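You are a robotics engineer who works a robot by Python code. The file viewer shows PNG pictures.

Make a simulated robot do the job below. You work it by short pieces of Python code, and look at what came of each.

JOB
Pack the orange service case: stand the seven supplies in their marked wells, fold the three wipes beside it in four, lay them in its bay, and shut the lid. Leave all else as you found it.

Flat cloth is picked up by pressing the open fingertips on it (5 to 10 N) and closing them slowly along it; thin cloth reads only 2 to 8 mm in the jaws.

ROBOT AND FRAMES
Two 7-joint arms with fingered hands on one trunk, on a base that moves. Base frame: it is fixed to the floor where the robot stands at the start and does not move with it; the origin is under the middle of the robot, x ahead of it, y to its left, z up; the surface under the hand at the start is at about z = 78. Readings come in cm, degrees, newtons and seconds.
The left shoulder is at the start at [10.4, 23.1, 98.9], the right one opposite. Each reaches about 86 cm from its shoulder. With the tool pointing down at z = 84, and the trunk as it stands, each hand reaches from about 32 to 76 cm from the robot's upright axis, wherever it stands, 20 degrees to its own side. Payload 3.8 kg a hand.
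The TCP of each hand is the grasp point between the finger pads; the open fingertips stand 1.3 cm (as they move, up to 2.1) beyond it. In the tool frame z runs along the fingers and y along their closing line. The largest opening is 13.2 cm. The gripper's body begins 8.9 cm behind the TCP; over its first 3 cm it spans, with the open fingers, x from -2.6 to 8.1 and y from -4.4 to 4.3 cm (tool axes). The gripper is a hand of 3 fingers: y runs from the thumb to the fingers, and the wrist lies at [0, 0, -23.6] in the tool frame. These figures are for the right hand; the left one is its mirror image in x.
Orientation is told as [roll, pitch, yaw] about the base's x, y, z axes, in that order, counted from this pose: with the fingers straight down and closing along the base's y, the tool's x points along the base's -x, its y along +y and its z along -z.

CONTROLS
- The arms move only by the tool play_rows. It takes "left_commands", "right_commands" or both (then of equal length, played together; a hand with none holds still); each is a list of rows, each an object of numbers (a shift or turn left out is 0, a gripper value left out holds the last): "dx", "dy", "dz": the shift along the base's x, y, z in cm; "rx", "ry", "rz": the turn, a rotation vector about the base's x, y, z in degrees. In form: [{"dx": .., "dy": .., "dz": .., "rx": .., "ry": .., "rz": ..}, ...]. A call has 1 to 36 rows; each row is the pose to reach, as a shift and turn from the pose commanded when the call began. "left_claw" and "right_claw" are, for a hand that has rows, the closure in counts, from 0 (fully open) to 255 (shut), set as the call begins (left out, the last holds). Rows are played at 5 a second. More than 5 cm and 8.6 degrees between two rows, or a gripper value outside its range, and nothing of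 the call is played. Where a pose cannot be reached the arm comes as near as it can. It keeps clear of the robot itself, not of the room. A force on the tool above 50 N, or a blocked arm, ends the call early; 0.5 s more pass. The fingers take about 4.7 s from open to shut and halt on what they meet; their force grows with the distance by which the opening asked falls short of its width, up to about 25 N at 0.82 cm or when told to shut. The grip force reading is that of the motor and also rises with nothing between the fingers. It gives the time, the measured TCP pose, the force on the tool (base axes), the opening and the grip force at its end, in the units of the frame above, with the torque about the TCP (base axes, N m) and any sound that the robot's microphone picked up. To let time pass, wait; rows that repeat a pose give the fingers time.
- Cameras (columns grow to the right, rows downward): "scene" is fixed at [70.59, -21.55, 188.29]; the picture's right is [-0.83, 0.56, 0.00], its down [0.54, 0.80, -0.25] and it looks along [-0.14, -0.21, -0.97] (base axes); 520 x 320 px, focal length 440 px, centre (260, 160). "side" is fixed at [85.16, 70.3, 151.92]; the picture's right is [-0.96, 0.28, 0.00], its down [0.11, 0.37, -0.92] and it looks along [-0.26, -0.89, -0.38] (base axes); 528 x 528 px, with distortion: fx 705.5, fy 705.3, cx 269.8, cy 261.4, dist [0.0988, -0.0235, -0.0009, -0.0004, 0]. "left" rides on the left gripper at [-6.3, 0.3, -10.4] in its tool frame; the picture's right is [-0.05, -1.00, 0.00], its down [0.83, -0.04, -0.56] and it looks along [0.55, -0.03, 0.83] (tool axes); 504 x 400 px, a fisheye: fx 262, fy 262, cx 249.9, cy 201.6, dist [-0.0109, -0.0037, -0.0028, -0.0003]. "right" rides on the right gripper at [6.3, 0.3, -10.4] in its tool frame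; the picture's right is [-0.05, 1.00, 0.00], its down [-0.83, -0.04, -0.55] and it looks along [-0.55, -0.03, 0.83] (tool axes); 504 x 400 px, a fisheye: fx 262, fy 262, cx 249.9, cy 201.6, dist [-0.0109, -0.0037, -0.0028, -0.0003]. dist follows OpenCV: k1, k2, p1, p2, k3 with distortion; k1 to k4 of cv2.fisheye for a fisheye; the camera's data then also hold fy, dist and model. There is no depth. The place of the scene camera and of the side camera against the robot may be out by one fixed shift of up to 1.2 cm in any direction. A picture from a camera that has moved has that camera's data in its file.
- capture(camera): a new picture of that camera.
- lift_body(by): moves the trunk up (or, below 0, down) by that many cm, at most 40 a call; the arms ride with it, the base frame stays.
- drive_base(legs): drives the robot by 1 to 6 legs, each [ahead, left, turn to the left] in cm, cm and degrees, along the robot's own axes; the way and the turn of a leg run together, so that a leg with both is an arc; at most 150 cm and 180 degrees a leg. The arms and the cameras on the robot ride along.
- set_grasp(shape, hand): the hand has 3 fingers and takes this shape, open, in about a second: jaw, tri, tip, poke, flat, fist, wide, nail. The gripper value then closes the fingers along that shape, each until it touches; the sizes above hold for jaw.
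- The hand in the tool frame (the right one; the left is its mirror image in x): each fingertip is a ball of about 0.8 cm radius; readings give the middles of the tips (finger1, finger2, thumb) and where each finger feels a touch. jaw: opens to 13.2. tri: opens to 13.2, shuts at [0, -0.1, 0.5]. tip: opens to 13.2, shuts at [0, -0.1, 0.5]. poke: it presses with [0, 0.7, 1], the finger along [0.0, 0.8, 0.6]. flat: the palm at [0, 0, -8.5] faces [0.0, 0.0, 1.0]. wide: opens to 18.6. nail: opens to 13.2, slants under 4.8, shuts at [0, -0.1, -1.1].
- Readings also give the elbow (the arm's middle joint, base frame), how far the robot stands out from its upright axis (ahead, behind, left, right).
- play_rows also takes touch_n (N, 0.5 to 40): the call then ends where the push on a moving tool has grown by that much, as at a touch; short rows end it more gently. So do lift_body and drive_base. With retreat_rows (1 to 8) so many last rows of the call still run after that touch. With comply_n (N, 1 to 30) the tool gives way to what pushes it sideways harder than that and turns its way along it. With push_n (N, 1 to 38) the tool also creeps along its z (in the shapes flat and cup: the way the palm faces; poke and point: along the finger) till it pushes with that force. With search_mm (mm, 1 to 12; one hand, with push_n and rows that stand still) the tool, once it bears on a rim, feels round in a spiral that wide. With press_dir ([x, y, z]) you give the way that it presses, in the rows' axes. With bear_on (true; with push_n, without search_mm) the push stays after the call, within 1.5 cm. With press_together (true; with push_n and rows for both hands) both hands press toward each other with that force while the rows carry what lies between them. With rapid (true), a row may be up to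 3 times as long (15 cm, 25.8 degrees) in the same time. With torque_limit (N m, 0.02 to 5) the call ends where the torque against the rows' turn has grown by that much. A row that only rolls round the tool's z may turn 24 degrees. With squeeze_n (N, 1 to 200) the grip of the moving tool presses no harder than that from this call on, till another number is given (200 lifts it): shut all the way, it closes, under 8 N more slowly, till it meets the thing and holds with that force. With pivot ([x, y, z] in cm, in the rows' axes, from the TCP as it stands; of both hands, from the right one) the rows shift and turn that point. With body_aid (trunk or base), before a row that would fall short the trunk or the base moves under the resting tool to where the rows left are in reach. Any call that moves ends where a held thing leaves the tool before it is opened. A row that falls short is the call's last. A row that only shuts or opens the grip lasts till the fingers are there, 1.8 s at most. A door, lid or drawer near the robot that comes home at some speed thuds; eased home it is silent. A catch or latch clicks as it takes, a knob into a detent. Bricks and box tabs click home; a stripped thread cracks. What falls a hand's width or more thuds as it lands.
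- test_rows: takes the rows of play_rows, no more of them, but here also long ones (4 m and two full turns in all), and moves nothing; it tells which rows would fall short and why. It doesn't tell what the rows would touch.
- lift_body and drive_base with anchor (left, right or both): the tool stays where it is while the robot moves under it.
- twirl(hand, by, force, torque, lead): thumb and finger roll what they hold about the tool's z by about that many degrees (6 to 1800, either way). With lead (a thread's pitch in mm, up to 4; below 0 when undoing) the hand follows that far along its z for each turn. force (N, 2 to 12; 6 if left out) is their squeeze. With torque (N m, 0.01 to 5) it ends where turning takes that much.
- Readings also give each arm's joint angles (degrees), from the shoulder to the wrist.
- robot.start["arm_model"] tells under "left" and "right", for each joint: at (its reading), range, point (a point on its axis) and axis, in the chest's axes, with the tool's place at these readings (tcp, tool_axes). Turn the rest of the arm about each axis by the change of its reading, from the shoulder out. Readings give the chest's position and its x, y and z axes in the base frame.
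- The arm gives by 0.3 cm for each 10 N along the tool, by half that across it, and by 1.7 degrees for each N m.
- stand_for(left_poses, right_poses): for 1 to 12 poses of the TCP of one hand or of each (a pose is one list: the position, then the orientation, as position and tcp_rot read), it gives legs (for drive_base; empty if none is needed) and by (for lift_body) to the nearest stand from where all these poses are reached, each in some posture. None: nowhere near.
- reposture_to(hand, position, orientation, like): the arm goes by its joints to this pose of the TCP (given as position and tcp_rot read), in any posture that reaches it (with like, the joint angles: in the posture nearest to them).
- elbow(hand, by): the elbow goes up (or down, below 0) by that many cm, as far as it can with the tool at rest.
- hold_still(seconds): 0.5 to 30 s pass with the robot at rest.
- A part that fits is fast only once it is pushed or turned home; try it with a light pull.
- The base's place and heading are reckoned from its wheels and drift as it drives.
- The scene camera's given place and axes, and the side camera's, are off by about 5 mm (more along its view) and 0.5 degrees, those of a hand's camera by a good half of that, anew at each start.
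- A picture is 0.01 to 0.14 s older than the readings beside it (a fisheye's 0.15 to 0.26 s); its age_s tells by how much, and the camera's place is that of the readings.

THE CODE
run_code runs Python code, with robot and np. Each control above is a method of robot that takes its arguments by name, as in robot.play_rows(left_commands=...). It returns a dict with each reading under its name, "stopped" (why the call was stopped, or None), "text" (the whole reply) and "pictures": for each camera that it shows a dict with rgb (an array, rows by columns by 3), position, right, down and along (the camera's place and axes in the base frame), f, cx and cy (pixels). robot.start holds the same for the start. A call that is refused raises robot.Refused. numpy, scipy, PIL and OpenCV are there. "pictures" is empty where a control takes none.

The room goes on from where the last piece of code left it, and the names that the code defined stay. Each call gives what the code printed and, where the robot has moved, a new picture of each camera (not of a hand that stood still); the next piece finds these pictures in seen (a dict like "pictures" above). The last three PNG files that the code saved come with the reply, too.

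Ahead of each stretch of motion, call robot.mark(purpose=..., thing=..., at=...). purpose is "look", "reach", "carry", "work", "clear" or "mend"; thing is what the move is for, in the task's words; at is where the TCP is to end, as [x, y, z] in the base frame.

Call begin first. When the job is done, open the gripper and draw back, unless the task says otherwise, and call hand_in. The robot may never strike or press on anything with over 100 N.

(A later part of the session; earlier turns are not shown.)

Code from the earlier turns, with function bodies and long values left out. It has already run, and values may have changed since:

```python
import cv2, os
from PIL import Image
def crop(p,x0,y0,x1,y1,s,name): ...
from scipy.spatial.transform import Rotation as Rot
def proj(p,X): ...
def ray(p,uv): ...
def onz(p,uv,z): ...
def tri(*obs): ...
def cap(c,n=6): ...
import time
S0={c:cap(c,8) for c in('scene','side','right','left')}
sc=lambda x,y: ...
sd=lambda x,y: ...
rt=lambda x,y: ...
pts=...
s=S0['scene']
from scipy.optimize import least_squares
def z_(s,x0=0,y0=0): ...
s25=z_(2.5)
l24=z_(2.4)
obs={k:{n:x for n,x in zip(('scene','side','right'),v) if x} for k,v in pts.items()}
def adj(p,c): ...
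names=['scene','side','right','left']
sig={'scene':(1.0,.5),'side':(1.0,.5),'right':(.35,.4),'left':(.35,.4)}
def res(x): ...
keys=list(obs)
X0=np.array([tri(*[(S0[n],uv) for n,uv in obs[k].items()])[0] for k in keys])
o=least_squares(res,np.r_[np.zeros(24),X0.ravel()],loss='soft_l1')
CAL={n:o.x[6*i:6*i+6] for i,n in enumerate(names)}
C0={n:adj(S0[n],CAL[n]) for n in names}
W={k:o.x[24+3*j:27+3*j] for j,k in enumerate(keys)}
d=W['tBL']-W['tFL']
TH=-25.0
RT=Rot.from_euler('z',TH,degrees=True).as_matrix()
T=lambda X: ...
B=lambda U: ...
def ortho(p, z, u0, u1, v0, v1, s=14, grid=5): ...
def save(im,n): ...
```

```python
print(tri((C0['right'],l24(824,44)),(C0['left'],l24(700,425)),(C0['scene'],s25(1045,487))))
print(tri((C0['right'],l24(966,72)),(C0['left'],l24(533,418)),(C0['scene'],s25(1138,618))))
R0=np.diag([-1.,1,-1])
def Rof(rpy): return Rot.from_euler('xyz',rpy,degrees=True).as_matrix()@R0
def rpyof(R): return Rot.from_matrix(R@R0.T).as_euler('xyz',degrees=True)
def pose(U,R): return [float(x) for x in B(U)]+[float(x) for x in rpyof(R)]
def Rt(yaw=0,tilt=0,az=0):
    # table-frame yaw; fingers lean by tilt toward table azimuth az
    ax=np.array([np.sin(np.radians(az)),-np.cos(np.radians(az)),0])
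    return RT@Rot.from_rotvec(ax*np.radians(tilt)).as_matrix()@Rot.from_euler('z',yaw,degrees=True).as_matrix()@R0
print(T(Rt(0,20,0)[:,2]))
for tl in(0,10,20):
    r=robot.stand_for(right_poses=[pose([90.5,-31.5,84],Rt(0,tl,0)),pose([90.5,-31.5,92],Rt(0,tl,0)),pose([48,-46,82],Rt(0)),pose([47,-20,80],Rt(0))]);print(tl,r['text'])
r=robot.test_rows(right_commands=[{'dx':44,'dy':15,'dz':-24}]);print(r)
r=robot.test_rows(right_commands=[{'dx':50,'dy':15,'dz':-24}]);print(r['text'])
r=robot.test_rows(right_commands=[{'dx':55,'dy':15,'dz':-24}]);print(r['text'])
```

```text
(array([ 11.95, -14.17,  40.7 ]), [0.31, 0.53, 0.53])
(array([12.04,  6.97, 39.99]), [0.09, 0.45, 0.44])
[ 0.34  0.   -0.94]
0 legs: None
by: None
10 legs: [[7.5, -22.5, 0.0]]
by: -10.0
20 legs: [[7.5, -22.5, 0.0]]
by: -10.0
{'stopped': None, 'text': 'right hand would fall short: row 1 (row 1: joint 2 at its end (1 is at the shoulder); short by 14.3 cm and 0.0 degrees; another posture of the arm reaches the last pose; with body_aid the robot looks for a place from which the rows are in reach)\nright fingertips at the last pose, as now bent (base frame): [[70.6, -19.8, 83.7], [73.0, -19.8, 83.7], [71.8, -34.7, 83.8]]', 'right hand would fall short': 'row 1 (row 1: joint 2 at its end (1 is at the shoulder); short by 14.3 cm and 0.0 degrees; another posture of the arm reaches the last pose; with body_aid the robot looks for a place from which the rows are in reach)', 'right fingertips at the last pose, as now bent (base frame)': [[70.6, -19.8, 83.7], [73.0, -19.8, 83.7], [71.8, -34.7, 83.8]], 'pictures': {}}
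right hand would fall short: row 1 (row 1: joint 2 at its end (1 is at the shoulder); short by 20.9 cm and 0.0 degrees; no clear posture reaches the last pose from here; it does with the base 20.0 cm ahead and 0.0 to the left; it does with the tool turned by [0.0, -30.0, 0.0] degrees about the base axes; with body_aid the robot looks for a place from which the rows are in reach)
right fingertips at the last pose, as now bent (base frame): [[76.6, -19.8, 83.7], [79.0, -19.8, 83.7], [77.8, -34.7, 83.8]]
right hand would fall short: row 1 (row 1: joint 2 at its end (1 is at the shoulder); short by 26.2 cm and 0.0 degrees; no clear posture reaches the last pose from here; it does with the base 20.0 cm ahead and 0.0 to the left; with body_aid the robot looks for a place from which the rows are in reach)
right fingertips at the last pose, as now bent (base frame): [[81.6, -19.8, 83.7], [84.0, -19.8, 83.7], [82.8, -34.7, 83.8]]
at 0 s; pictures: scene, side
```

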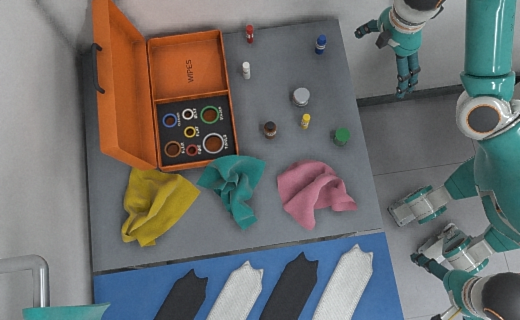

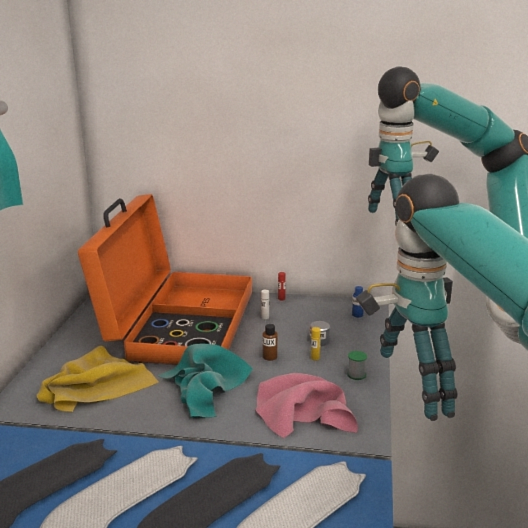

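```python
AM=robot.start['arm_model'];ST=dict(robot.start)
def rotm(a,t):
    K=np.array([[0,-a[2],a[1]],[a[2],0,-a[0]],[-a[1],a[0],0]]);return np.eye(3)+np.sin(t)*K+(1-np.cos(t))*K@K
_A={h:(np.array(AM[h]['at']),np.array(AM[h]['point']),np.array(AM[h]['axis'])/np.linalg.norm(AM[h]['axis'],axis=1)[:,None],np.array(AM[h]['tcp']),np.array(AM[h]['tool_axes']).T,np.array(AM[h]['range'])) for h in('left','right')}
def chest(st=None):
    st=st or ST;return np.array(st['chest position']),np.array(st['chest axes']).T
def fk(h,q,ch=None):
    at,pt,ax,tcp,ta,rg=_A[h];p,R=ch or chest();R=R.copy();p=p.copy();J=[];Ax=[]
    for i in range(7):
        J.append(R@pt[i]+p);Ax.append(R@ax[i])
        M=rotm(ax[i],np.radians(q[i]-at[i]));p=p+R@(pt[i]-M@pt[i]);R=R@M
    return R@tcp+p,R@ta,np.array(J),np.array(Ax)
def ik(h,X,R,q0,ch=None,it=60,qref=None,w=0.0):
    q=np.array(q0,float);rg=_A[h][5]
    for i in range(it):
        p,Rq,J,Ax=fk(h,q,ch);e=np.r_[X-p,20*Rot.from_matrix(R@Rq.T).as_rotvec()]
        if np.linalg.norm(e)<.02 and (qref is None or i>20):break
        Jm=np.vstack([np.cross(Ax,p-J).T,20*Ax.T]);n=np.linalg.norm(e);e=e*min(1,6/max(n,1e-9))
        free=np.ones(7)
        for k in range(3):
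            Jf=Jm*free;Pi=Jf.T@np.linalg.inv(Jf@Jf.T+.5*np.eye(6));dq=np.degrees(Pi@e)
            if qref is not None: dq+=free*((np.eye(7)-Pi@Jf)@(w*(np.array(qref)-q)))
            bad=((q+dq<rg[:,0])|(q+dq>rg[:,1]))&(free>0)
            if not bad.any():break
            free[bad]=0
        q=np.clip(q+dq,rg[:,0],rg[:,1])
    p,Rq,J,Ax=fk(h,q,ch);return q,np.linalg.norm(np.r_[X-p,20*Rot.from_matrix(R@Rq.T).as_rotvec()])
for h in('left','right'):
    p,R,J,Ax=fk(h,ST[h+'_joint angles']);print(h,p,rpyof(R));print(J)
def stand(u,v,hd,ch=None):
    p,R=ch or chest(robot.start);p=p-np.array([-.55,.18,0]);M=Rot.from_euler('z',TH+hd,degrees=True).as_matrix()
    return B([u,v,0])+M@p,M@R
rng=np.random.default_rng(0)
def sols(h,U,R,ch,n=40):
    rg=_A[h][5];out=[]
    for i in range(n):
        q,e=ik(h,B(U),R,rng.uniform(rg[:,0]*.7+rg[:,1]*.3,rg[:,0]*.3+rg[:,1]*.7)+rng.normal(0,20,7).clip(-30,30)*.5,ch)
        if e<.1: out.append((q,T(fk(h,q,ch)[2][3]),np.minimum(q-rg[:,0],rg[:,1]-q).min()))
    return sorted(out,key=lambda s:-s[2])
ch=stand(19,-4,0)
for U,R in[([90.5,-31.5,84],Rt(0)),([90.5,-31.5,92],Rt(0)),([48,-46,82],Rt(0)),([47.4,-20,80],Rt(0)),([66.5,-52.2,83],Rt(90,15,-90)),([56,-25,92],Rt(0))]:
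    s=sols('right',U,R,ch);print(U,len(s))
    for a in s[:3]+s[-1:]:print('   ',a[0].round(0),a[1].round(0),round(a[2]))
```

```text
left [ 44.18  -0.2  102.07] [0.2  0.01 0.08]
[[  7.67  17.38  96.25]
 [ 10.44  23.12  98.9 ]
 [ 18.14  25.28 104.34]
 [ 36.51  27.46 117.59]
 [ 40.56  19.13 121.3 ]
 [ 44.18  -0.29 125.71]
 [ 44.18  -0.27 120.2 ]]
right [ 27.84 -42.26 108.22] [0.02 0.36 0.13]
[[  7.67 -17.4   96.25]
 [ 10.28 -23.79  96.49]
 [  7.   -30.67 102.45]
 [  1.85 -46.53 117.94]
 [  9.91 -46.54 123.83]
 [ 27.99 -42.27 131.86]
 [ 27.95 -42.26 126.36]]
[90.5, -31.5, 84] 23
    [ 137.   48. -111.   33.  122.  -90.  -79.] [ 61. -35. 106.] 25
    [ 137.   48. -110.   33.  -59.   90.  101.] [ 61. -35. 106.] 25
    [ 141.   46. -128.   33.  -43.   86.   98.] [ 61. -34. 108.] 19
    [ 117.   40.  -24.   33.   44. -112.  -82.] [ 62. -34.  98.] 3
[90.5, -31.5, 92] 0
[48, -46, 82] 39
    [-45.  83.  89. 135. -74.  93. 123.] [ 22. -60. 103.] 9
    [-47.  83.  91. 135. 106. -92. -57.] [ 21. -60. 104.] 9
    [-46.  83.  90. 135. 106. -92. -57.] [ 21. -60. 104.] 9
    [115.  11.  78. 140.  77. 115. -37.] [ 62. -23.  92.] 0
[47.4, -20, 80] 0
[66.5, -52.2, 83] 40
    [ 136.    5.   99.  108. -101.  -80.   96.] [ 61. -17. 103.] 28
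    [ 136.    5.   98.  108. -101.  -80.   96.] [ 61. -17. 103.] 28
    [134.   5.  96. 108.  81.  82. -85.] [ 61. -17. 102.] 28
    [ 106.   10.   66.  107.  -79. -115.   96.] [ 61. -23.  87.] 0
[56, -25, 92] 35
    [-21. 129.  87. 123. 124. -94. -20.] [ 43. -52. 112.] 18
    [-20. 129.  86. 123. 124. -94. -21.] [ 43. -52. 112.] 18
    [-28. 129.  95. 123. 123. -96. -19.] [ 44. -52. 111.] 18
    [ 32. 147.  24. 124. -36.  72. 138.] [ 35. -45. 122.] 0
at 0 s; pictures: none, as the robot has not moved
```

```python
crop(S0['right'],70,0,400,170,4,'a.png')
crop(S0['side'],330,250,528,528,3.5,'b.png')
c=C0['right'];print(T(c['position']))
for uv in [l24(735,208),l24(800,255),l24(470,105),l24(440,95),l24(478,5)]:
    print([T(onz(c,uv,z)).round(1) for z in(70,40,0)])
for uv in [l24(900,385),l24(705,618),l24(915,400),l24(722,628)]: print(T(onz(C0['left'],uv,0)),T(onz(C0['left'],uv,8)))
for uv in [l24(305,108),l24(472,168)]: print(T(onz(C0['left'],uv,70)))
print(T(tri((C0['left'],l24(305,108)),(C0['right'],l24(1126,437)))[0]),T(tri((C0['left'],l24(472,168)),(C0['right'],l24(1077,393)))[0]))
crop(S0['scene'],150,90,240,180,12,'c.png')
```

```text
[ 37.55 -28.84 118.95]
[array([ 40. , -16.4,  70. ]), array([41.5, -8.8, 40. ]), array([43.5,  1.3,  0. ])]
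[array([41.1, -9.9, 70. ]), array([43.3,  1.8, 40. ]), array([46.2, 17.3,  0. ])]
[array([ 39.9, -38.2,  70. ]), array([ 41.3, -43.9,  40. ]), array([ 43.2, -51.6,   0. ])]
[array([ 39.8, -40.7,  70. ]), array([ 41.1, -48. ,  40. ]), array([ 43. , -57.6,   0. ])]
[array([ 32.1, -40.5,  70. ]), array([ 28.7, -47.7,  40. ]), array([ 24.2, -57.2,   0. ])]
[ 30.88 -57.53   0.  ] [ 31.92 -51.92   8.  ]
[-45.25 -57.17   0.  ] [-38.79 -51.59   8.  ]
[ 30.11 -63.16   0.  ] [ 31.21 -57.15   8.  ]
[-46.41 -63.48   0.  ] [-39.87 -57.45   8.  ]
[38.02 40.41 70.  ]
[38.4  27.33 70.  ]
[38.01 40.94 68.68] [38.09 27.51 68.91]
at 0 s; pictures: a.png, b.png, c.png
```

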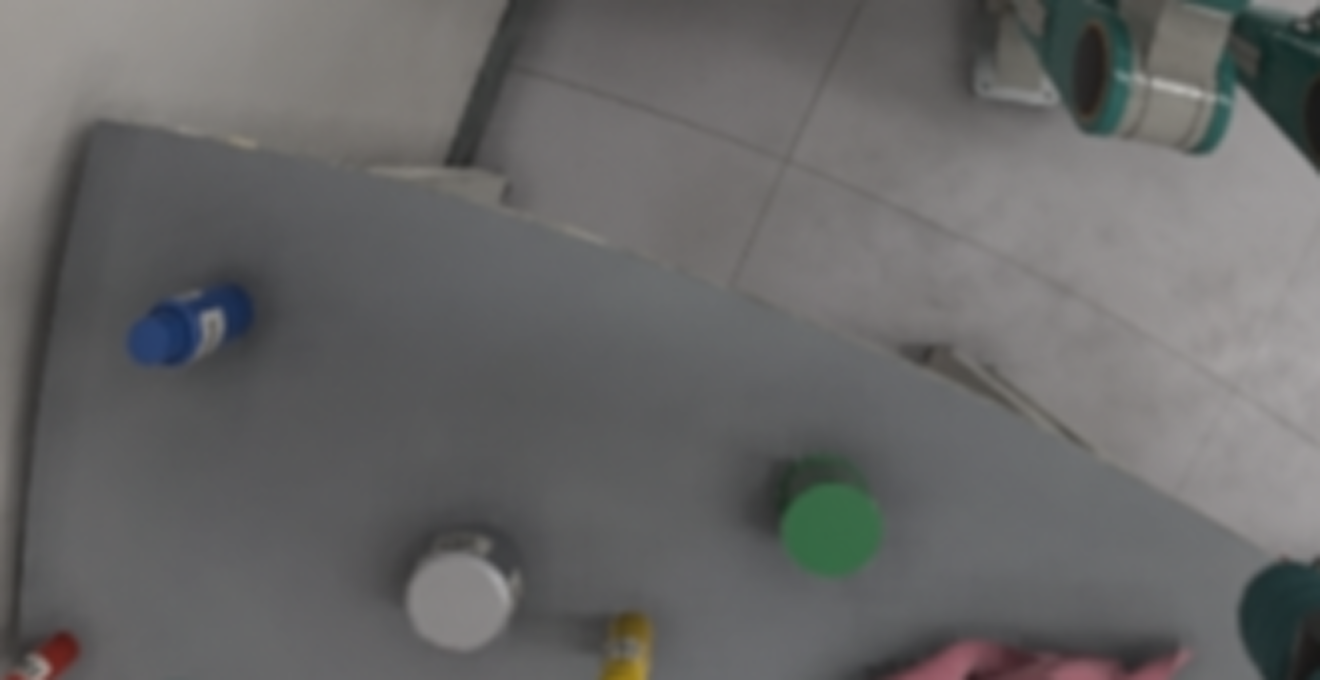

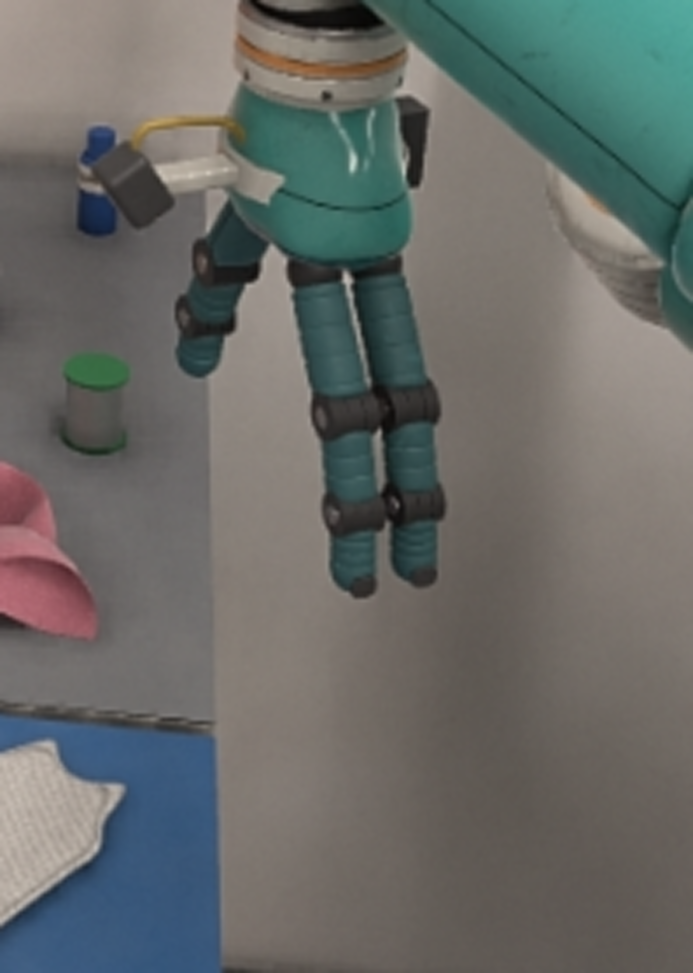

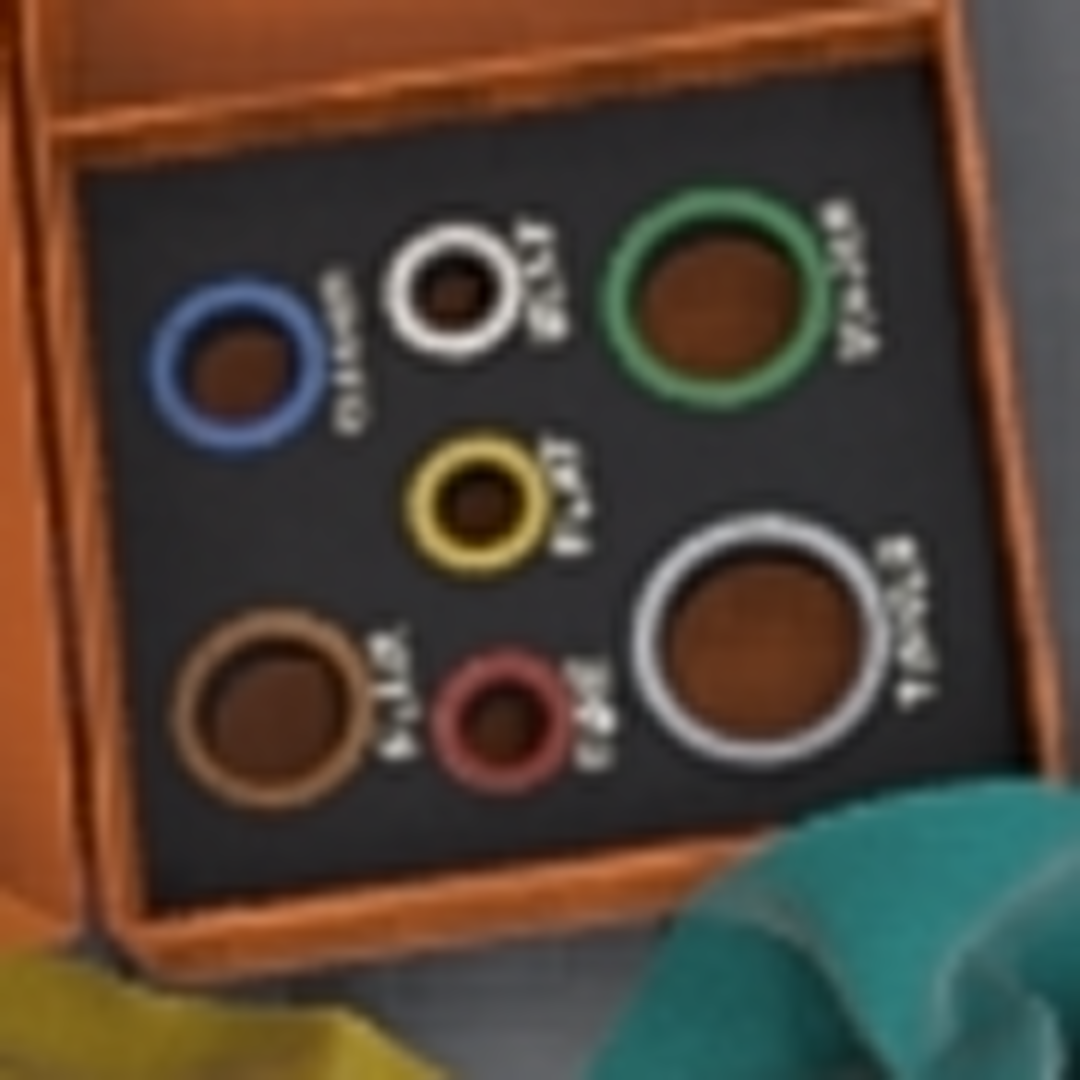

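```python
def swivel(h,X,R,ch,seeds=60):
    rg=_A[h][5];out=[]
    for i in range(seeds):
        q,e=ik(h,X,R,rng.uniform(rg[:,0],rg[:,1]),ch,it=80)
        if e<.1: out.append((q,T(fk(h,q,ch)[2][3]),np.minimum(q-rg[:,0],rg[:,1]-q).min()))
    return out
chA=stand(11.5,0,0);chB=stand(20.5,0,0)
for nm,U,R,ch in[('green',[47.4,-20.3,81],Rt(0),chA),('greenup',[47.4,-20.3,91],Rt(0),chA),('wg',[80,-31.4,87],Rt(0),chA),('blue',[48,-46.3,83],Rt(0),chB),('yel',[56,-25.5,83],Rt(0),chB),('red',[66.5,-52.2,83],Rt(-90,4,-90),chB),('wb',[90.5,-31.5,88.5],Rt(0),chB)]:
    s=[a for a in swivel('right',B(U),R,ch,150) if a[0][5]>0];s.sort(key=lambda a:a[1][2]);print(nm,len(s))
    last=-99
    for a in s:
        if a[1][2]-last>2: print('   ',a[0].round(0),a[1].round(0),round(a[2]));last=a[1][2]
```

```text
green 31
    [-66. 131. 116. 134. -77.  91. 169.] [ 39. -49. 103.] 0
    [-50. 130.  99. 134. -74.  85. 168.] [ 38. -49. 106.] 4
    [143.  89. -95. 142. -73.  79. 170.] [ 40. -49. 109.] 2
    [-15. 132.  62. 135. -66.  73. 163.] [ 36. -47. 112.] 9
    [ 169.   85. -126.  142.  -71.   69.  166.] [ 38. -47. 115.] 1
    [  9. 141.  35. 136. -57.  60. 156.] [ 34. -44. 118.] 6
    [ 15. 146.  27. 136. -53.  55. 151.] [ 33. -41. 120.] 1
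greenup 36
    [-63. 135. 134. 127. -65. 108. 171.] [ 40. -47. 104.] 1
    [-54. 133. 124. 126. -63. 104. 169.] [ 39. -48. 106.] 3
    [134.  88. -64. 134. -57.  99. 171.] [ 40. -49. 109.] 1
    [146.  89. -77. 134. -57.  95. 168.] [ 39. -49. 111.] 4
    [159.  90. -93. 134. -56.  90. 165.] [ 37. -48. 113.] 7
    [  5. 132.  59. 126. -50.  85. 156.] [ 33. -47. 116.] 15
    [ 29. 143.  30. 127. -40.  73. 144.] [ 29. -43. 121.] 4
wg 33
    [ 116.   53.  -41.   47. -112.  114.  105.] [ 53. -36. 100.] 1
    [121.  57. -58.  48. -98. 108. 107.] [ 52. -37. 102.] 7
    [128.  59. -76.  48. -85. 101. 108.] [ 51. -37. 104.] 14
    [142.  16. 110.  48.  75.  96.  58.] [ 54. -18. 107.] 19
    [ 141.   59. -109.   48.  -61.   90.  104.] [ 51. -36. 109.] 25
    [152.  23. 141.  47.  45.  84.  65.] [ 52. -20. 112.] 6
blue 62
    [115.  21.  79. 135.  78. 115. -42.] [ 64. -25.  94.] 0
    [-21.  76.  78. 131. -77. 110. 117.] [ 22. -56.  96.] 5
    [147. 146. -97. 135. -78. 105. 111.] [ 20. -54.  98.] 1
    [-37.  77.  86. 131. -75. 101. 114.] [ 20. -56. 100.] 13
    [-46.  77.  90. 131. -74.  96. 113.] [ 20. -55. 103.] 13
    [124. 146. -84. 135. -72.  91. 107.] [ 19. -52. 105.] 1
    [116. 146. -80. 135. -70.  87. 105.] [ 19. -51. 107.] 1
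    [157.  22. 102. 135.  65.  70. -28.] [ 59. -20. 116.] 9
    [164.  24. 105. 135.  61.  62. -24.] [ 57. -21. 119.] 6
    [169.  25. 108. 135.  58.  57. -21.] [ 55. -21. 121.] 1
yel 33
    [ 76.  79. -10. 140. -72. 115. 170.] [ 49. -51.  93.] 0
    [ 80.  87. -18. 140. -71. 106. 167.] [ 47. -52.  98.] 4
    [ 85.  92. -25. 140. -70. 101. 165.] [ 46. -53. 100.] 4
    [-66. 120. 117. 135. -73.  91. 158.] [ 42. -52. 105.] 0
    [136. 101. -85. 142. -69.  87. 159.] [ 43. -52. 107.] 2
    [-10. 120.  60. 135. -66.  82. 155.] [ 41. -51. 110.] 9
    [ 14. 124.  35. 136. -62.  76. 152.] [ 40. -50. 112.] 8
    [ 29. 134.  16. 137. -56.  66. 146.] [ 38. -47. 117.] 7
    [ 33. 145.   7. 137. -48.  57. 138.] [ 37. -43. 121.] 2
red 61
    [113.  20.  77.  99.  98. 115.  89.] [ 64. -24.  93.] 0
    [119.  19.  83.  99.  93. 109.  89.] [ 64. -23.  95.] 6
    [  35.   96.   16.   95.  -89.  107. -165.] [ 38. -56.  98.] 7
    [  28.  101.   18.   95.  -85.  101. -166.] [ 38. -55. 101.] 6
    [134.  19.  98.  99.  80.  91.  90.] [ 64. -21. 104.] 24
    [ -59.  109.   96.   91.  -80.   91. -167.] [ 37. -54. 106.] 5
    [  58.  116.  -26.   97.  -72.   85. -169.] [ 37. -54. 108.] 3
    [  43.  121.  -18.   96.  -66.   80. -171.] [ 37. -52. 111.] 1
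    [153.  25. 116.  99.  62.  70.  97.] [ 60. -22. 114.] 17
    [158.  28. 121.  98.  55.  64. 101.] [ 59. -23. 116.] 12
    [165.  33. 127.  98.  46.  57. 108.] [ 57. -25. 119.] 5
wb 38
    [128.  22.  67.  35. 120. 113.  66.] [ 64. -22. 102.] 2
    [127.  53. -63.  35. -98. 107. 101.] [ 62. -34. 104.] 8
    [135.  54. -90.  35. -76.  99. 101.] [ 61. -34. 107.] 16
    [ 143.   52. -120.   35.  -52.   92.   97.] [ 61. -33. 109.] 23
at 0 s; pictures: none, as the robot has not moved
```

```python
def rows_to(h,X,R,st=None):
    st=st or ST;d=np.array(X)-st[h+'_position'];rv=Rot.from_matrix(R@Rof(st[h+'_tcp_rot']).T).as_rotvec(degrees=True)
    return [dict(zip(('dx','dy','dz','rx','ry','rz'),map(float,np.r_[d,rv])))]
t=time.time()
for wx,wz in[(0,172),(10,172),(20,172),(-10,172),(30,168),(40,162),(50,150),(50,155),(60,135),(60,145),(65,125),(65,135),(70,120)]:
    el=np.arctan2(wz-115,wx-5);d=np.array([np.cos(el),0,np.sin(el)])
    R=Rot.from_euler('y',-90-np.degrees(el),degrees=True).as_matrix()@R0
    r=robot.test_rows(left_commands=rows_to('left',np.array([wx,23,wz])+23.6*d,R))
    s=r['text'].split('\n')[0];print(wx,wz,s[s.find('degrees;')+8:][:150])
print(time.time()-t)
```

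```text
0 172  the last pose is in reach with the trunk moved by 20.0 cm; with body_aid the robot looks for a place from which the rows are in reach)
10 172  the last pose is in reach with the trunk moved by 15.0 cm; with body_aid the robot looks for a place from which the rows are in reach)
20 172  the last pose is in reach with the trunk moved by 20.0 cm; with body_aid the robot looks for a place from which the rows are in reach)
-10 172  the last pose is in reach with the trunk moved by 20.0 cm; with body_aid the robot looks for a place from which the rows are in reach)
30 168  the last pose is in reach with the trunk moved by 20.0 cm; with body_aid the robot looks for a place from which the rows are in reach)
40 162  the last pose is in reach with the trunk moved by 15.0 cm; with body_aid the robot looks for a place from which the rows are in reach)
50 150  the last pose is in reach with the trunk moved by 15.0 cm; with body_aid the robot looks for a place from which the rows are in reach)
50 155  the last pose is in reach with the trunk moved by 10.0 cm; with body_aid the robot looks for a place from which the rows are in reach)
60 135 ow is in reach
60 145  the last pose is in reach with the trunk moved by 15.0 cm; with body_aid the robot looks for a place from which the rows are in reach)
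65 125 ow is in reach
65 135  the last pose is in reach with the trunk moved by 10.0 cm; with body_aid the robot looks for a place from which the rows are in reach)
70 120  the last pose is in reach with the trunk moved by 10.0 cm; with body_aid the robot looks for a place from which the rows are in reach)
2.388657331466675
at 0 s; pictures: scene, side
```

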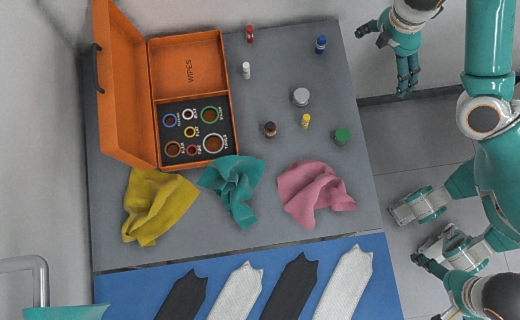

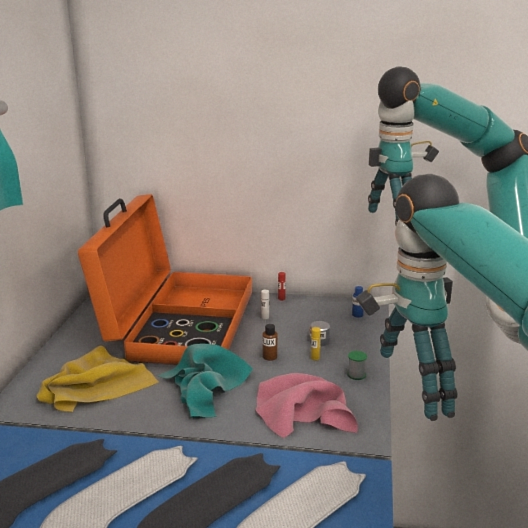

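```python
import re
def reach(wx,wz):
    el=np.arctan2(wz-115,wx-5);d=np.array([np.cos(el),0,np.sin(el)])
    R=Rot.from_euler('y',-90-np.degrees(el),degrees=True).as_matrix()@R0
    s=robot.test_rows(left_commands=rows_to('left',np.array([wx,21,wz])+23.6*d,R))['text'].split('\n')[0]
    m=re.search(r'trunk moved by (-?[\d.]+)',s)
    if m: return m.group(1)
    if 'fall short' not in s or 'another posture' in s: return '0'
    return '-'
for wz in(105,115,125,135,145,155,165):
    x0={105:68,115:68,125:64,135:62,145:58,155:50,165:40}[wz]
    print(wz,[(wx,reach(wx,wz)) for wx in range(x0,x0+12,2)])
```

```text
105 [(68, '0'), (70, '0'), (72, '0'), (74, '-'), (76, '-'), (78, '-')]
115 [(68, '0'), (70, '0'), (72, '-'), (74, '-'), (76, '-'), (78, '-')]
125 [(64, '0'), (66, '0'), (68, '5.0'), (70, '-'), (72, '-'), (74, '-')]
135 [(62, '5.0'), (64, '10.0'), (66, '15.0'), (68, '15.0'), (70, '15.0'), (72, '-')]
145 [(58, '10.0'), (60, '15.0'), (62, '15.0'), (64, '15.0'), (66, '15.0'), (68, '15.0')]
155 [(50, '10.0'), (52, '15.0'), (54, '15.0'), (56, '15.0'), (58, '15.0'), (60, '15.0')]
165 [(40, '15.0'), (42, '15.0'), (44, '20.0'), (46, '20.0'), (48, '15.0'), (50, '15.0')]
at 0 s; pictures: scene, side
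```

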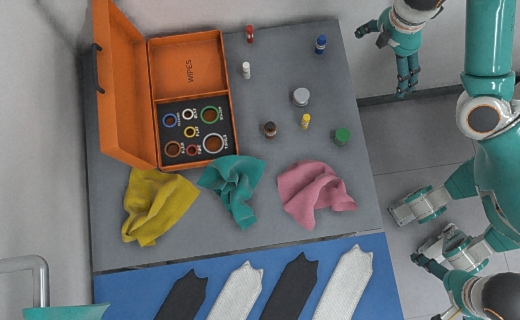

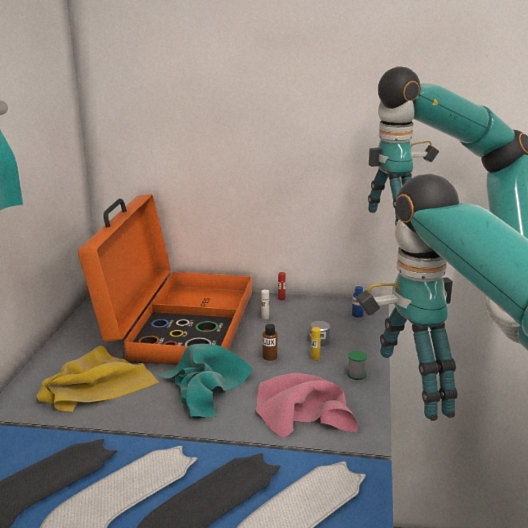

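```python
def upd(r):
    for k,v in r.items():
        if k not in('pictures','text'): ST[k]=v
    return r
def brief(r,hs=('left','right')):
    upd(r);print('t',r.get('time'),'stopped:',r.get('stopped'), {k:v for k,v in r.items() if 'sound' in k or 'short' in k or 'heard' in k})
    for h in hs:
        if h+'_position' in r:
            R=Rof(r[h+'_tcp_rot'])
            print(' ',h,'U',T(r[h+'_position']),'rpyT',rpyof(RT.T@R).round(1),'F',T(r[h+'_ft_force']).round(1),'w',r[h+'_width'],'g',r[h+'_grip_force'],'q',np.round(r[h+'_joint angles']).astype(int),'elb',T(r[h+'_elbow']).round(0))
    return r
robot.mark(purpose='reach',thing='green solder spool',at=[34.4,-38.4,81])
r=robot.lift_body(by=10);brief(r);print(r['text'])
```

```text
t 2.4 stopped: None {}
  left U [ 40.11  18.45 112.02] rpyT [ 0.1  0.1 25. ] F [-0.1 -0.3  0.1] w 13.19 g 0.1 q [138  40 -59  83 -67 114  -8] elb [ 23.  39. 122.]
  right U [ 43.02 -26.47 118.2 ] rpyT [ 0.2  0.5 25.1] F [0.3 0.  0. ] w 13.19 g 0.2 q [ 67 147 -17  99 -37 110 100] elb [ 20. -40. 129.]
time: 2.4
left_position: [44.15, -0.23, 112.02]
left_tcp_rot: [0.1, 0.1, 0.0]
left_ft_force: [-0.2, -0.2, 0.1]
left_wrist_torque: [0.02, -0.04, 0.0]
left_width: 13.19
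left_grip_force: 0.1
left_shape: jaw
left_fingertips: [[-1.21, 7.43, 0.5], [1.24, 7.4, 0.48], [-0.06, -7.45, 0.44]]
left_joint angles: [138.1, 39.8, -59.1, 82.6, -67.3, 114.5, -7.7]
left_elbow: [37.9, 25.83, 122.3]
right_position: [27.8, -42.17, 118.2]
right_tcp_rot: [0.2, 0.5, 0.1]
right_ft_force: [0.3, -0.1, 0.0]
right_wrist_torque: [0.02, 0.07, 0.0]
right_width: 13.19
right_grip_force: 0.2
right_shape: jaw
right_fingertips: [[1.13, 7.29, 0.47], [-1.26, 7.39, 0.54], [0.02, -7.55, 0.45]]
right_joint angles: [67.1, 146.8, -17.0, 99.1, -37.2, 110.5, 99.8]
right_elbow: [0.92, -45.1, 129.39]
trunk travel left (down, up): [-37.0, 11.2]
robot x, y, heading: [-0.55, 0.18, 0.1]
stands out: [53.0, 28.0, 33.0, 52.0]
chest position: [4.25, -0.01, 106.83]
chest axes: [[0.8881, 0.0, -0.4596], [0.0, 1.0, 0.0], [0.4596, 0.0, 0.8881]]
at 2 s; pictures: scene, right, left, side
```

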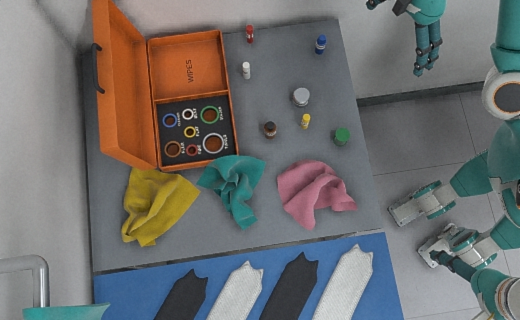

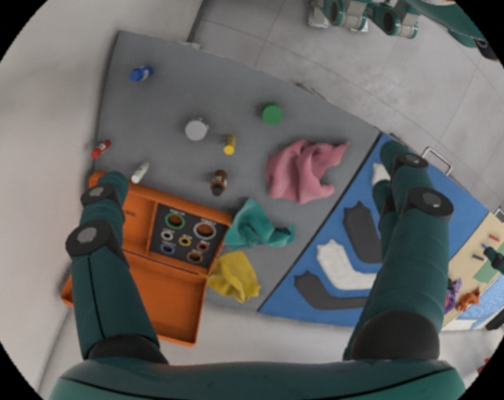

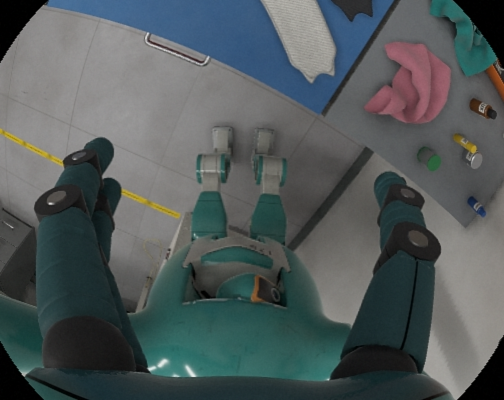

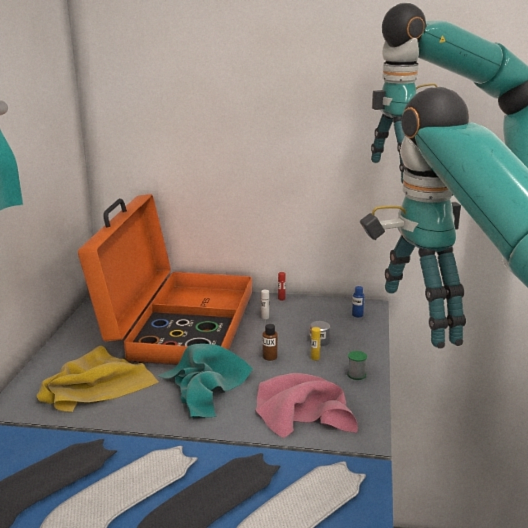

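```python
S1={c:cap(c,8) for c in('scene','side','right','left')}
C1={n:adj(S1[n],CAL[n]) for n in names}
print(tri((C1['right'],(335,8)),(C1['left'],(286,172)),(C1['scene'],(437,186))))
print(tri((C1['right'],(392,20)),(C1['left'],(226,170))))
ch1=chest()
chA=stand(14,0,0,ch1);chB=stand(22.5,0,0,ch1)
def listp(h,nm,U,R,ch,n=120):
    s=[a for a in swivel(h,B(U),R,ch,n) if a[0][5]>0];s.sort(key=lambda a:a[1][2]);print(nm,len(s))
    last=-99
    for a in s:
        if a[1][2]-last>2.5: print('   ',a[0].round(0),a[1].round(0),round(a[2]));last=a[1][2]
for nm,U,R,ch in[('green',[47.4,-20.3,81],Rt(0),chA),('greenup',[47.4,-20.3,90],Rt(0),chA),('wg',[80,-31.4,87],Rt(0),chA),('blue',[48,-46.3,83],Rt(0),chB),('yel',[56,-25.5,83],Rt(0),chB),('red',[66.5,-52.2,83],Rt(-90,4,-90),chB),('wb',[90.5,-31.5,88.5],Rt(0),chB)]:
    listp('right',nm,U,R,ch)
crop(S1['right'],290,0,440,60,8,'a.png');crop(S1['left'],180,110,310,220,8,'b.png')
```

```text
(array([  7.45, -13.59,  42.78]), [0.29, 2.02, 1.96])
(array([ 8.81,  6.49, 43.4 ]), [0.61, 0.61])
green 13
    [-65. 135.  87. 137. -91.  72. 172.] [ 41. -48. 114.] 0
    [-50. 136.  71. 137. -88.  66. 172.] [ 41. -47. 117.] 0
    [-29. 142.  49. 138. -83.  53. 171.] [ 41. -44. 122.] 1
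    [-20. 147.  39. 138. -79.  46. 169.] [ 41. -41. 125.] 0
greenup 18
    [128.  88. -87. 144. -74.  80. 172.] [ 41. -49. 118.] 0
    [-29. 132.  69. 136. -69.  73. 165.] [ 37. -47. 121.] 7
    [ 156.   85. -120.  144.  -72.   68.  168.] [ 39. -47. 124.] 0
    [ 168.   80. -135.  143.  -70.   61.  166.] [ 38. -45. 127.] 1
    [  4. 145.  31. 137. -55.  54. 154.] [ 34. -42. 130.] 2
wg 28
    [  92.   47.  -24.   57. -126.  113.  106.] [ 52. -37. 101.] 2
    [  96.   53.  -40.   57. -111.  106.  110.] [ 52. -39. 104.] 9
    [ 101.   57.  -54.   58. -100.  100.  112.] [ 52. -40. 106.] 15
    [111.  61. -77.  58. -84.  90. 112.] [ 51. -40. 110.] 25
    [133.  11. 127.  58.  68.  81.  54.] [ 54. -16. 114.] 20
    [ 132.   58. -123.   58.  -52.   73.  105.] [ 51. -37. 117.] 24
    [ 140.   51. -146.   57.  -32.   66.   97.] [ 52. -33. 120.] 1
blue 51
    [ 95.  11.  93. 138.  98. 115. -36.] [ 62. -23.  94.] 0
    [-13.  65.  52. 135. -95. 109. 113.] [ 21. -55.  97.] 6
    [-22.  69.  55. 135. -93. 101. 113.] [ 20. -55. 101.] 9
    [-33.  74.  59. 135. -91.  92. 114.] [ 20. -56. 106.] 9
    [-42.  77.  63. 134. -89.  86. 114.] [ 20. -56. 109.] 10
    [-50.  79.  67. 134. -88.  81. 114.] [ 20. -55. 111.] 10
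    [-59.  81.  72. 134. -87.  75. 113.] [ 20. -55. 114.] 7
    [ 106.  141. -100.  138.  -85.   68.  109.] [ 21. -52. 117.] 6
    [ 89. 140. -88. 138. -80.  59. 107.] [ 23. -51. 122.] 6
    [149.  31. 123. 137.  82.  51. -36.] [ 60. -26. 125.] 7
    [ 59. 143. -70. 138. -70.  43. 102.] [ 27. -48. 128.] 4
    [ 46. 146. -62. 138. -62.  35.  96.] [ 29. -46. 130.] 1
yel 24
    [ 52.  69. -13. 143. -93. 112. 164.] [ 46. -51.  95.] 1
    [ 57.  79. -22. 144. -91. 102. 164.] [ 45. -53. 101.] 0
    [ 61.  84. -28. 144. -90.  96. 164.] [ 45. -53. 104.] 0
    [-66. 123.  89. 137. -88.  74. 161.] [ 44. -52. 115.] 0
    [-32. 126.  55. 138. -82.  65. 160.] [ 44. -50. 119.] 6
    [-14. 132.  34. 139. -78.  56. 158.] [ 44. -48. 123.] 5
    [ -7. 137.  25. 139. -75.  50. 156.] [ 44. -46. 125.] 5
    [ -1. 145.  17. 140. -70.  41. 153.] [ 44. -42. 128.] 2
red 55
    [ 91.  14.  79. 102. 114. 115.  95.] [ 61. -24.  93.] 0
    [ 97.  13.  85. 102. 108. 109.  93.] [ 62. -23.  96.] 6
    [112.  13. 100. 102.  96.  93.  89.] [ 64. -21. 103.] 22
    [118.  15. 106. 102.  91.  86.  89.] [ 64. -21. 107.] 29
    [128.  19. 116. 101.  83.  74.  89.] [ 64. -21. 113.] 31
    [ -66.  112.   78.   94.  -80.   73. -166.] [ 38. -54. 115.] 0
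    [  -5.  117.   11.   97.  -71.   66. -168.] [ 39. -53. 118.] 4
    [147.  33. 136. 101.  58.  48.  99.] [ 60. -27. 124.] 11
    [ -6. 144. -13.  96. -35.  44. 172.] [ 45. -44. 126.] 0
wb 31
    [108.  14.  63.  47. 129. 111.  64.] [ 64. -21. 103.] 4
    [ 103.   50.  -45.   47. -110.  104.  105.] [ 62. -36. 106.] 11
    [111.  55. -71.  47. -89.  95. 107.] [ 61. -37. 110.] 20
    [135.  18. 136.  47.  57.  80.  62.] [ 63. -20. 116.] 11
    [ 137.   47. -147.   46.  -27.   72.   93.] [ 61. -32. 119.] 0
at 2 s; pictures: a.png, b.png
```

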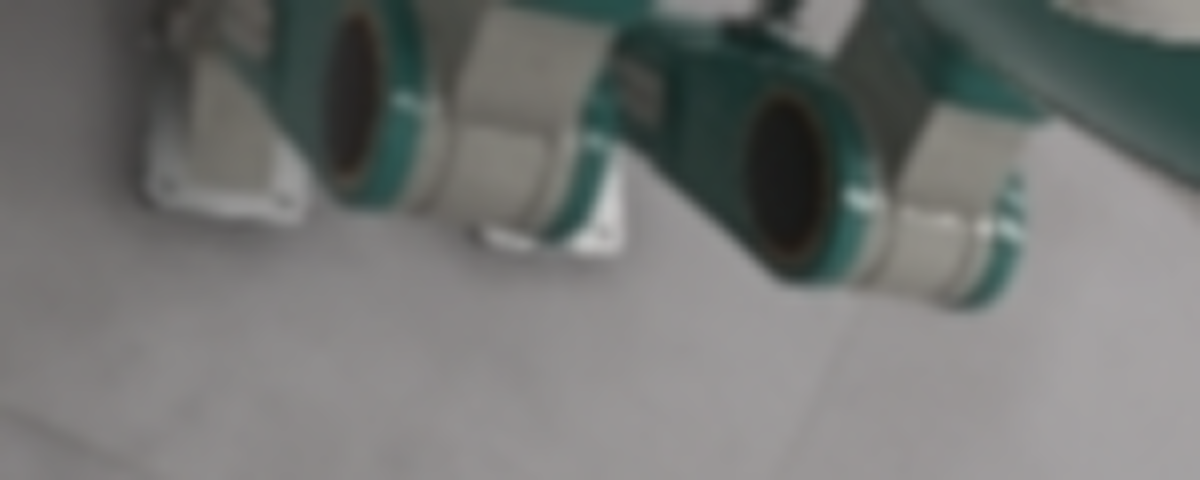

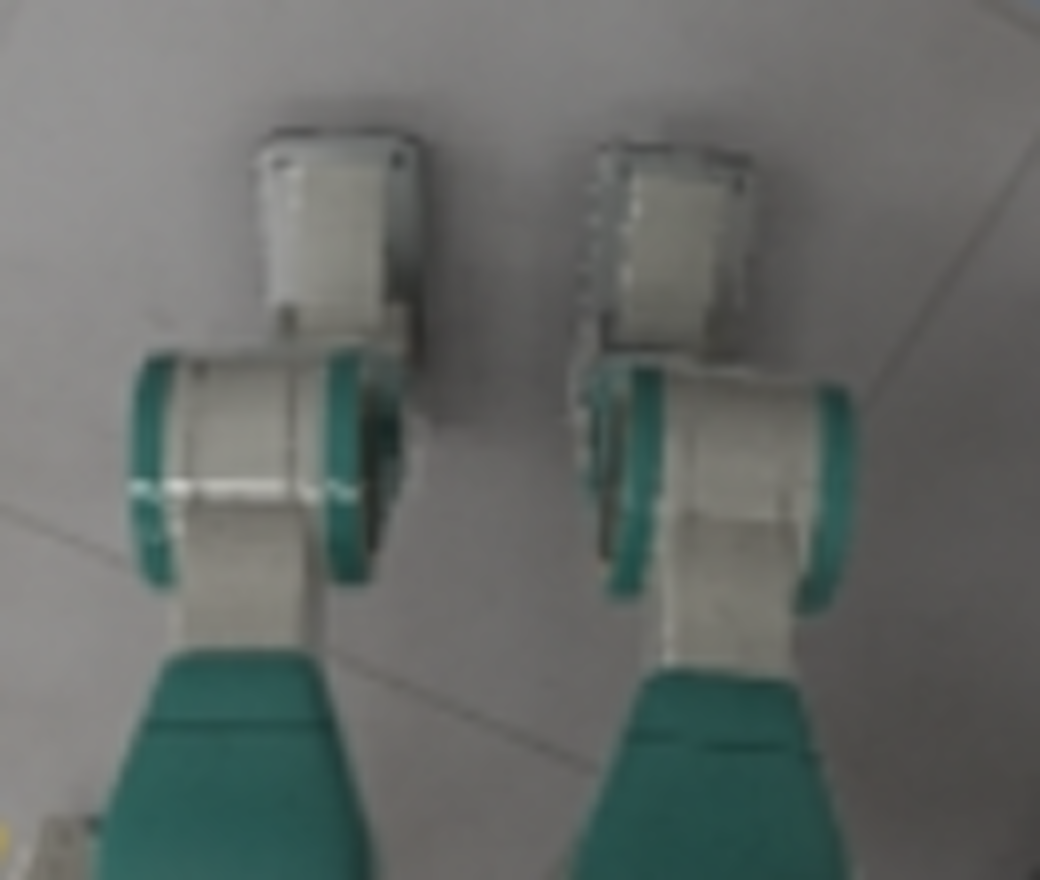

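```python
listp('right','green',[47.4,-20.3,81],Rt(25),ch1)
listp('right','greenup',[47.4,-20.3,92],Rt(25),ch1)
chB=stand(22.5,7,0,ch1)
for nm,U,R,ch in[('wg',[80,-31.4,87],Rt(0),chB),('blue',[48,-46.3,83],Rt(0),chB),('yel',[56,-25.5,83],Rt(0),chB),('red',[66.5,-52.2,83],Rt(-90,4,-90),chB),('wb',[90.5,-31.5,88.5],Rt(0),chB)]:
    listp('right',nm,U,R,ch)
```

```text
green 42
    [ 97. -10.  85. 134. 104. 114.  -8.] [36.  5. 93.] 1
    [104. -10.  92. 134. 101. 107.  -9.] [37.  6. 96.] 8
    [  8.  90.  18. 130. -92.  90. 133.] [ 33. -47. 105.] 14
    [  1.  96.  21. 130. -90.  82. 133.] [ 33. -46. 109.] 14
    [ 160.  119. -146.  133.  -94.   75.  131.] [ 33. -45. 112.] 1
    [-59. 106.  72. 127. -87.  69. 132.] [ 34. -45. 115.] 7
    [147.  10. 135. 133.  86.  56. -13.] [ 39.   3. 121.] 11
    [ 20. 130. -18. 131. -73.  47. 126.] [ 34. -38. 124.] 13
    [ 12. 141. -17. 131. -63.  36. 120.] [ 35. -34. 128.] 6
greenup 42
    [ 27.  84.  27. 128. -80. 115. 136.] [ 36. -45. 103.] 0
    [122.  -4.  87. 132.  79. 105. -14.] [ 39.   7. 107.] 10
    [ -3.  98.  46. 127. -75.  98. 132.] [ 33. -46. 111.] 17
    [ 146.  120. -110.  132.  -76.   92.  129.] [ 32. -46. 114.] 12
    [-64. 102.  98. 125. -74.  87. 129.] [ 32. -46. 117.] 2
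    [ 76. 124. -46. 131. -66.  78. 125.] [ 30. -44. 121.] 13
    [ 55. 131. -31. 130. -60.  69. 119.] [ 29. -42. 125.] 14
    [ 42. 142. -26. 129. -51.  58. 111.] [ 28. -38. 130.] 5
    [170.  14. 131. 131.  56.  53.   7.] [ 32.  -1. 132.] 0
wg 54
    [  76.   65.  -20.   82. -110.  114.  113.] [ 53. -40. 100.] 1
    [  80.   70.  -31.   82. -102.  107.  115.] [ 53. -41. 102.] 8
    [ 87.  76. -46.  82. -93.  99. 116.] [ 52. -42. 106.] 16
    [ 95.  79. -59.  83. -88.  94. 117.] [ 52. -42. 109.] 21
    [129.   5. 111.  83.  83.  87.  30.] [ 63.  -7. 112.] 28
    [-44. 143.  55.  71. -57.  72. 105.] [ 52. -37. 118.] 4
    [ 144.   76. -135.   82.  -57.   66.  108.] [ 53. -38. 121.] 12
    [149.  23. 147.  82.  47.  60.  43.] [ 60. -13. 124.] 0
blue 45
    [ 92.  23.  95. 126. 102. 115. -35.] [ 61. -22.  95.] 0
    [103.  24. 100. 126.  97. 103. -37.] [ 63. -21. 100.] 12
    [-35.  72.  61. 123. -91.  92.  99.] [ 18. -48. 106.] 21
    [-46.  75.  65. 122. -88.  84.  99.] [ 18. -48. 110.] 20
    [-58.  78.  70. 122. -85.  76.  99.] [ 19. -48. 113.] 8
    [ 109.  142. -104.  126.  -82.   70.   94.] [ 20. -45. 116.] 5
    [ 96. 141. -96. 126. -77.  62.  92.] [ 21. -45. 120.] 6
    [ 66. 142. -80. 126. -65.  47.  86.] [ 25. -42. 126.] 5
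    [ 47. 144. -70. 125. -52.  38.  77.] [ 29. -40. 129.] 3
    [169.  55. 124. 124.  49.  29. -15.] [ 50. -30. 132.] 1
yel 48
    [100. -22.  80. 143.  97. 115.  -5.] [55.  2. 94.] 0
    [106. -22.  88. 143.  96. 109.  -5.] [56.  3. 97.] 1
    [119. -21. 101. 143.  94.  98.  -6.] [ 56.   4. 103.] 1
    [134. -17. 117. 142.  92.  84.  -7.] [ 57.   4. 110.] 2
    [ 40. 109. -17. 140. -83.  74. 146.] [ 38. -48. 115.] 4
    [ 16. 117.   3. 138. -80.  65. 144.] [ 38. -46. 119.] 6
    [154.  -3. 137. 141.  87.  59.  -7.] [ 56.   0. 122.] 3
    [161.   7. 145. 141.  83.  46.  -5.] [ 55.  -4. 127.] 2
    [ 12. 146.  -8. 138. -62.  35. 132.] [ 41. -36. 130.] 1
red 31
    [ 88.  25.  79.  89. 120. 114.  97.] [ 61. -24.  94.] 1
    [ 96.  24.  87.  89. 111. 107.  93.] [ 62. -23.  97.] 8
    [108.  25.  99.  89.  98.  93.  89.] [ 64. -21. 103.] 22
    [114.  27. 106.  89.  92.  86.  89.] [ 64. -21. 107.] 29
    [120.  28. 111.  89.  86.  79.  89.] [ 64. -21. 110.] 36
    [125.  31. 117.  89.  80.  73.  90.] [ 64. -21. 113.] 30
    [130.  34. 121.  89.  74.  67.  91.] [ 63. -22. 115.] 26
    [140.  42. 132.  88.  57.  54.  98.] [ 60. -25. 121.] 15
    [-13. 142. -16.  83. -24.  47. 155.] [ 46. -38. 124.] 5
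wb 28
    [  99.   47.  -20.   37. -134.  109.   90.] [ 62. -29. 104.] 6
    [ 105.   55.  -53.   38. -104.  100.   95.] [ 61. -31. 108.] 15
    [122.  22. 106.  38.  86.  93.  56.] [ 64. -17. 110.] 22
    [129.  26. 131.  38.  61.  84.  58.] [ 64. -18. 114.] 16
at 2 s; pictures: none, as the robot has not moved
```

```python
from scipy.spatial.transform import Slerp
from scipy.ndimage import gaussian_filter1d
CMD={}
def sync(h): CMD[h]=(np.array(ST[h+'_position'],float),Rof(ST[h+'_tcp_rot']))
def jpath(h,q0,q1,n=12):
    for s in np.linspace(0,1,n):
        p,R,J,_=fk(h,np.array(q0)*(1-s)+np.array(q1)*s);print('  tcp',T(p).round(0),'z',T(R[:,2]).round(1),'elb',T(J[3]).round(0),'wr',T(J[5]).round(0))
Ug=np.array([47.4,-20.3,91.]);Rg=Rt(25)
q,e=ik('right',B(Ug),Rg,[20,86,28,128,-80,108,135]);print(q,e)
jpath('right',ST['right_joint angles'],q)
robot.mark(purpose='reach',thing='green solder spool',at=[34.4,-38.4,80.6])
ps=pose(Ug,Rg)
r=brief(robot.reposture_to(hand='right',position=ps[:3],orientation=ps[3:],like=[float(x) for x in q]))
```

```text
[ 20.57  87.6   28.8  128.52 -79.81 109.13 134.92] 0.0146036677276134
  tcp [ 43. -27. 118.] z [-0. -0. -1.] elb [ 20. -41. 129.] wr [ 43. -26. 142.]
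  tcp [ 44. -26. 115.] z [-0.  -0.1 -1. ] elb [ 23. -41. 129.] wr [ 46. -24. 139.]
  tcp [ 46. -25. 113.] z [-0.1 -0.1 -1. ] elb [ 26. -41. 127.] wr [ 47. -22. 136.]
  tcp [ 47. -24. 110.] z [-0.1 -0.1 -1. ] elb [ 29. -41. 126.] wr [ 49. -20. 133.]
  tcp [ 47. -23. 107.] z [-0.1 -0.2 -1. ] elb [ 31. -42. 124.] wr [ 50. -19. 130.]
  tcp [ 48. -22. 104.] z [-0.1 -0.2 -1. ] elb [ 33. -42. 122.] wr [ 50. -18. 127.]
  tcp [ 48. -22. 102.] z [-0.1 -0.2 -1. ] elb [ 35. -42. 119.] wr [ 50. -18. 125.]
  tcp [ 48. -21.  99.] z [-0.1 -0.2 -1. ] elb [ 36. -43. 116.] wr [ 50. -17. 123.]
  tcp [ 48. -21.  97.] z [-0.1 -0.1 -1. ] elb [ 36. -44. 113.] wr [ 50. -18. 120.]
  tcp [ 48. -20.  95.] z [-0.  -0.1 -1. ] elb [ 36. -44. 110.] wr [ 49. -18. 118.]
  tcp [ 48. -20.  93.] z [-0. -0. -1.] elb [ 36. -45. 107.] wr [ 48. -19. 116.]
  tcp [ 47. -20.  91.] z [ 0. -0. -1.] elb [ 35. -46. 104.] wr [ 47. -20. 115.]
t 5.1 stopped: None {}
  left U [ 40.1   18.47 112.05] rpyT [ 0.   0.1 25. ] F [-0.1 -0.   0.1] w 13.19 g 0.1 q [138  40 -59  83 -67 114  -8] elb [ 23.  39. 122.]
  right U [ 47.4  -20.29  91.02] rpyT [ 0.1  0.  24.9] F [ 0.1 -0.  -0.1] w 13.19 g 0.2 q [ 20  88  29 128 -80 109 135] elb [ 35. -46. 104.]
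at 5 s; pictures: scene, right, side
```

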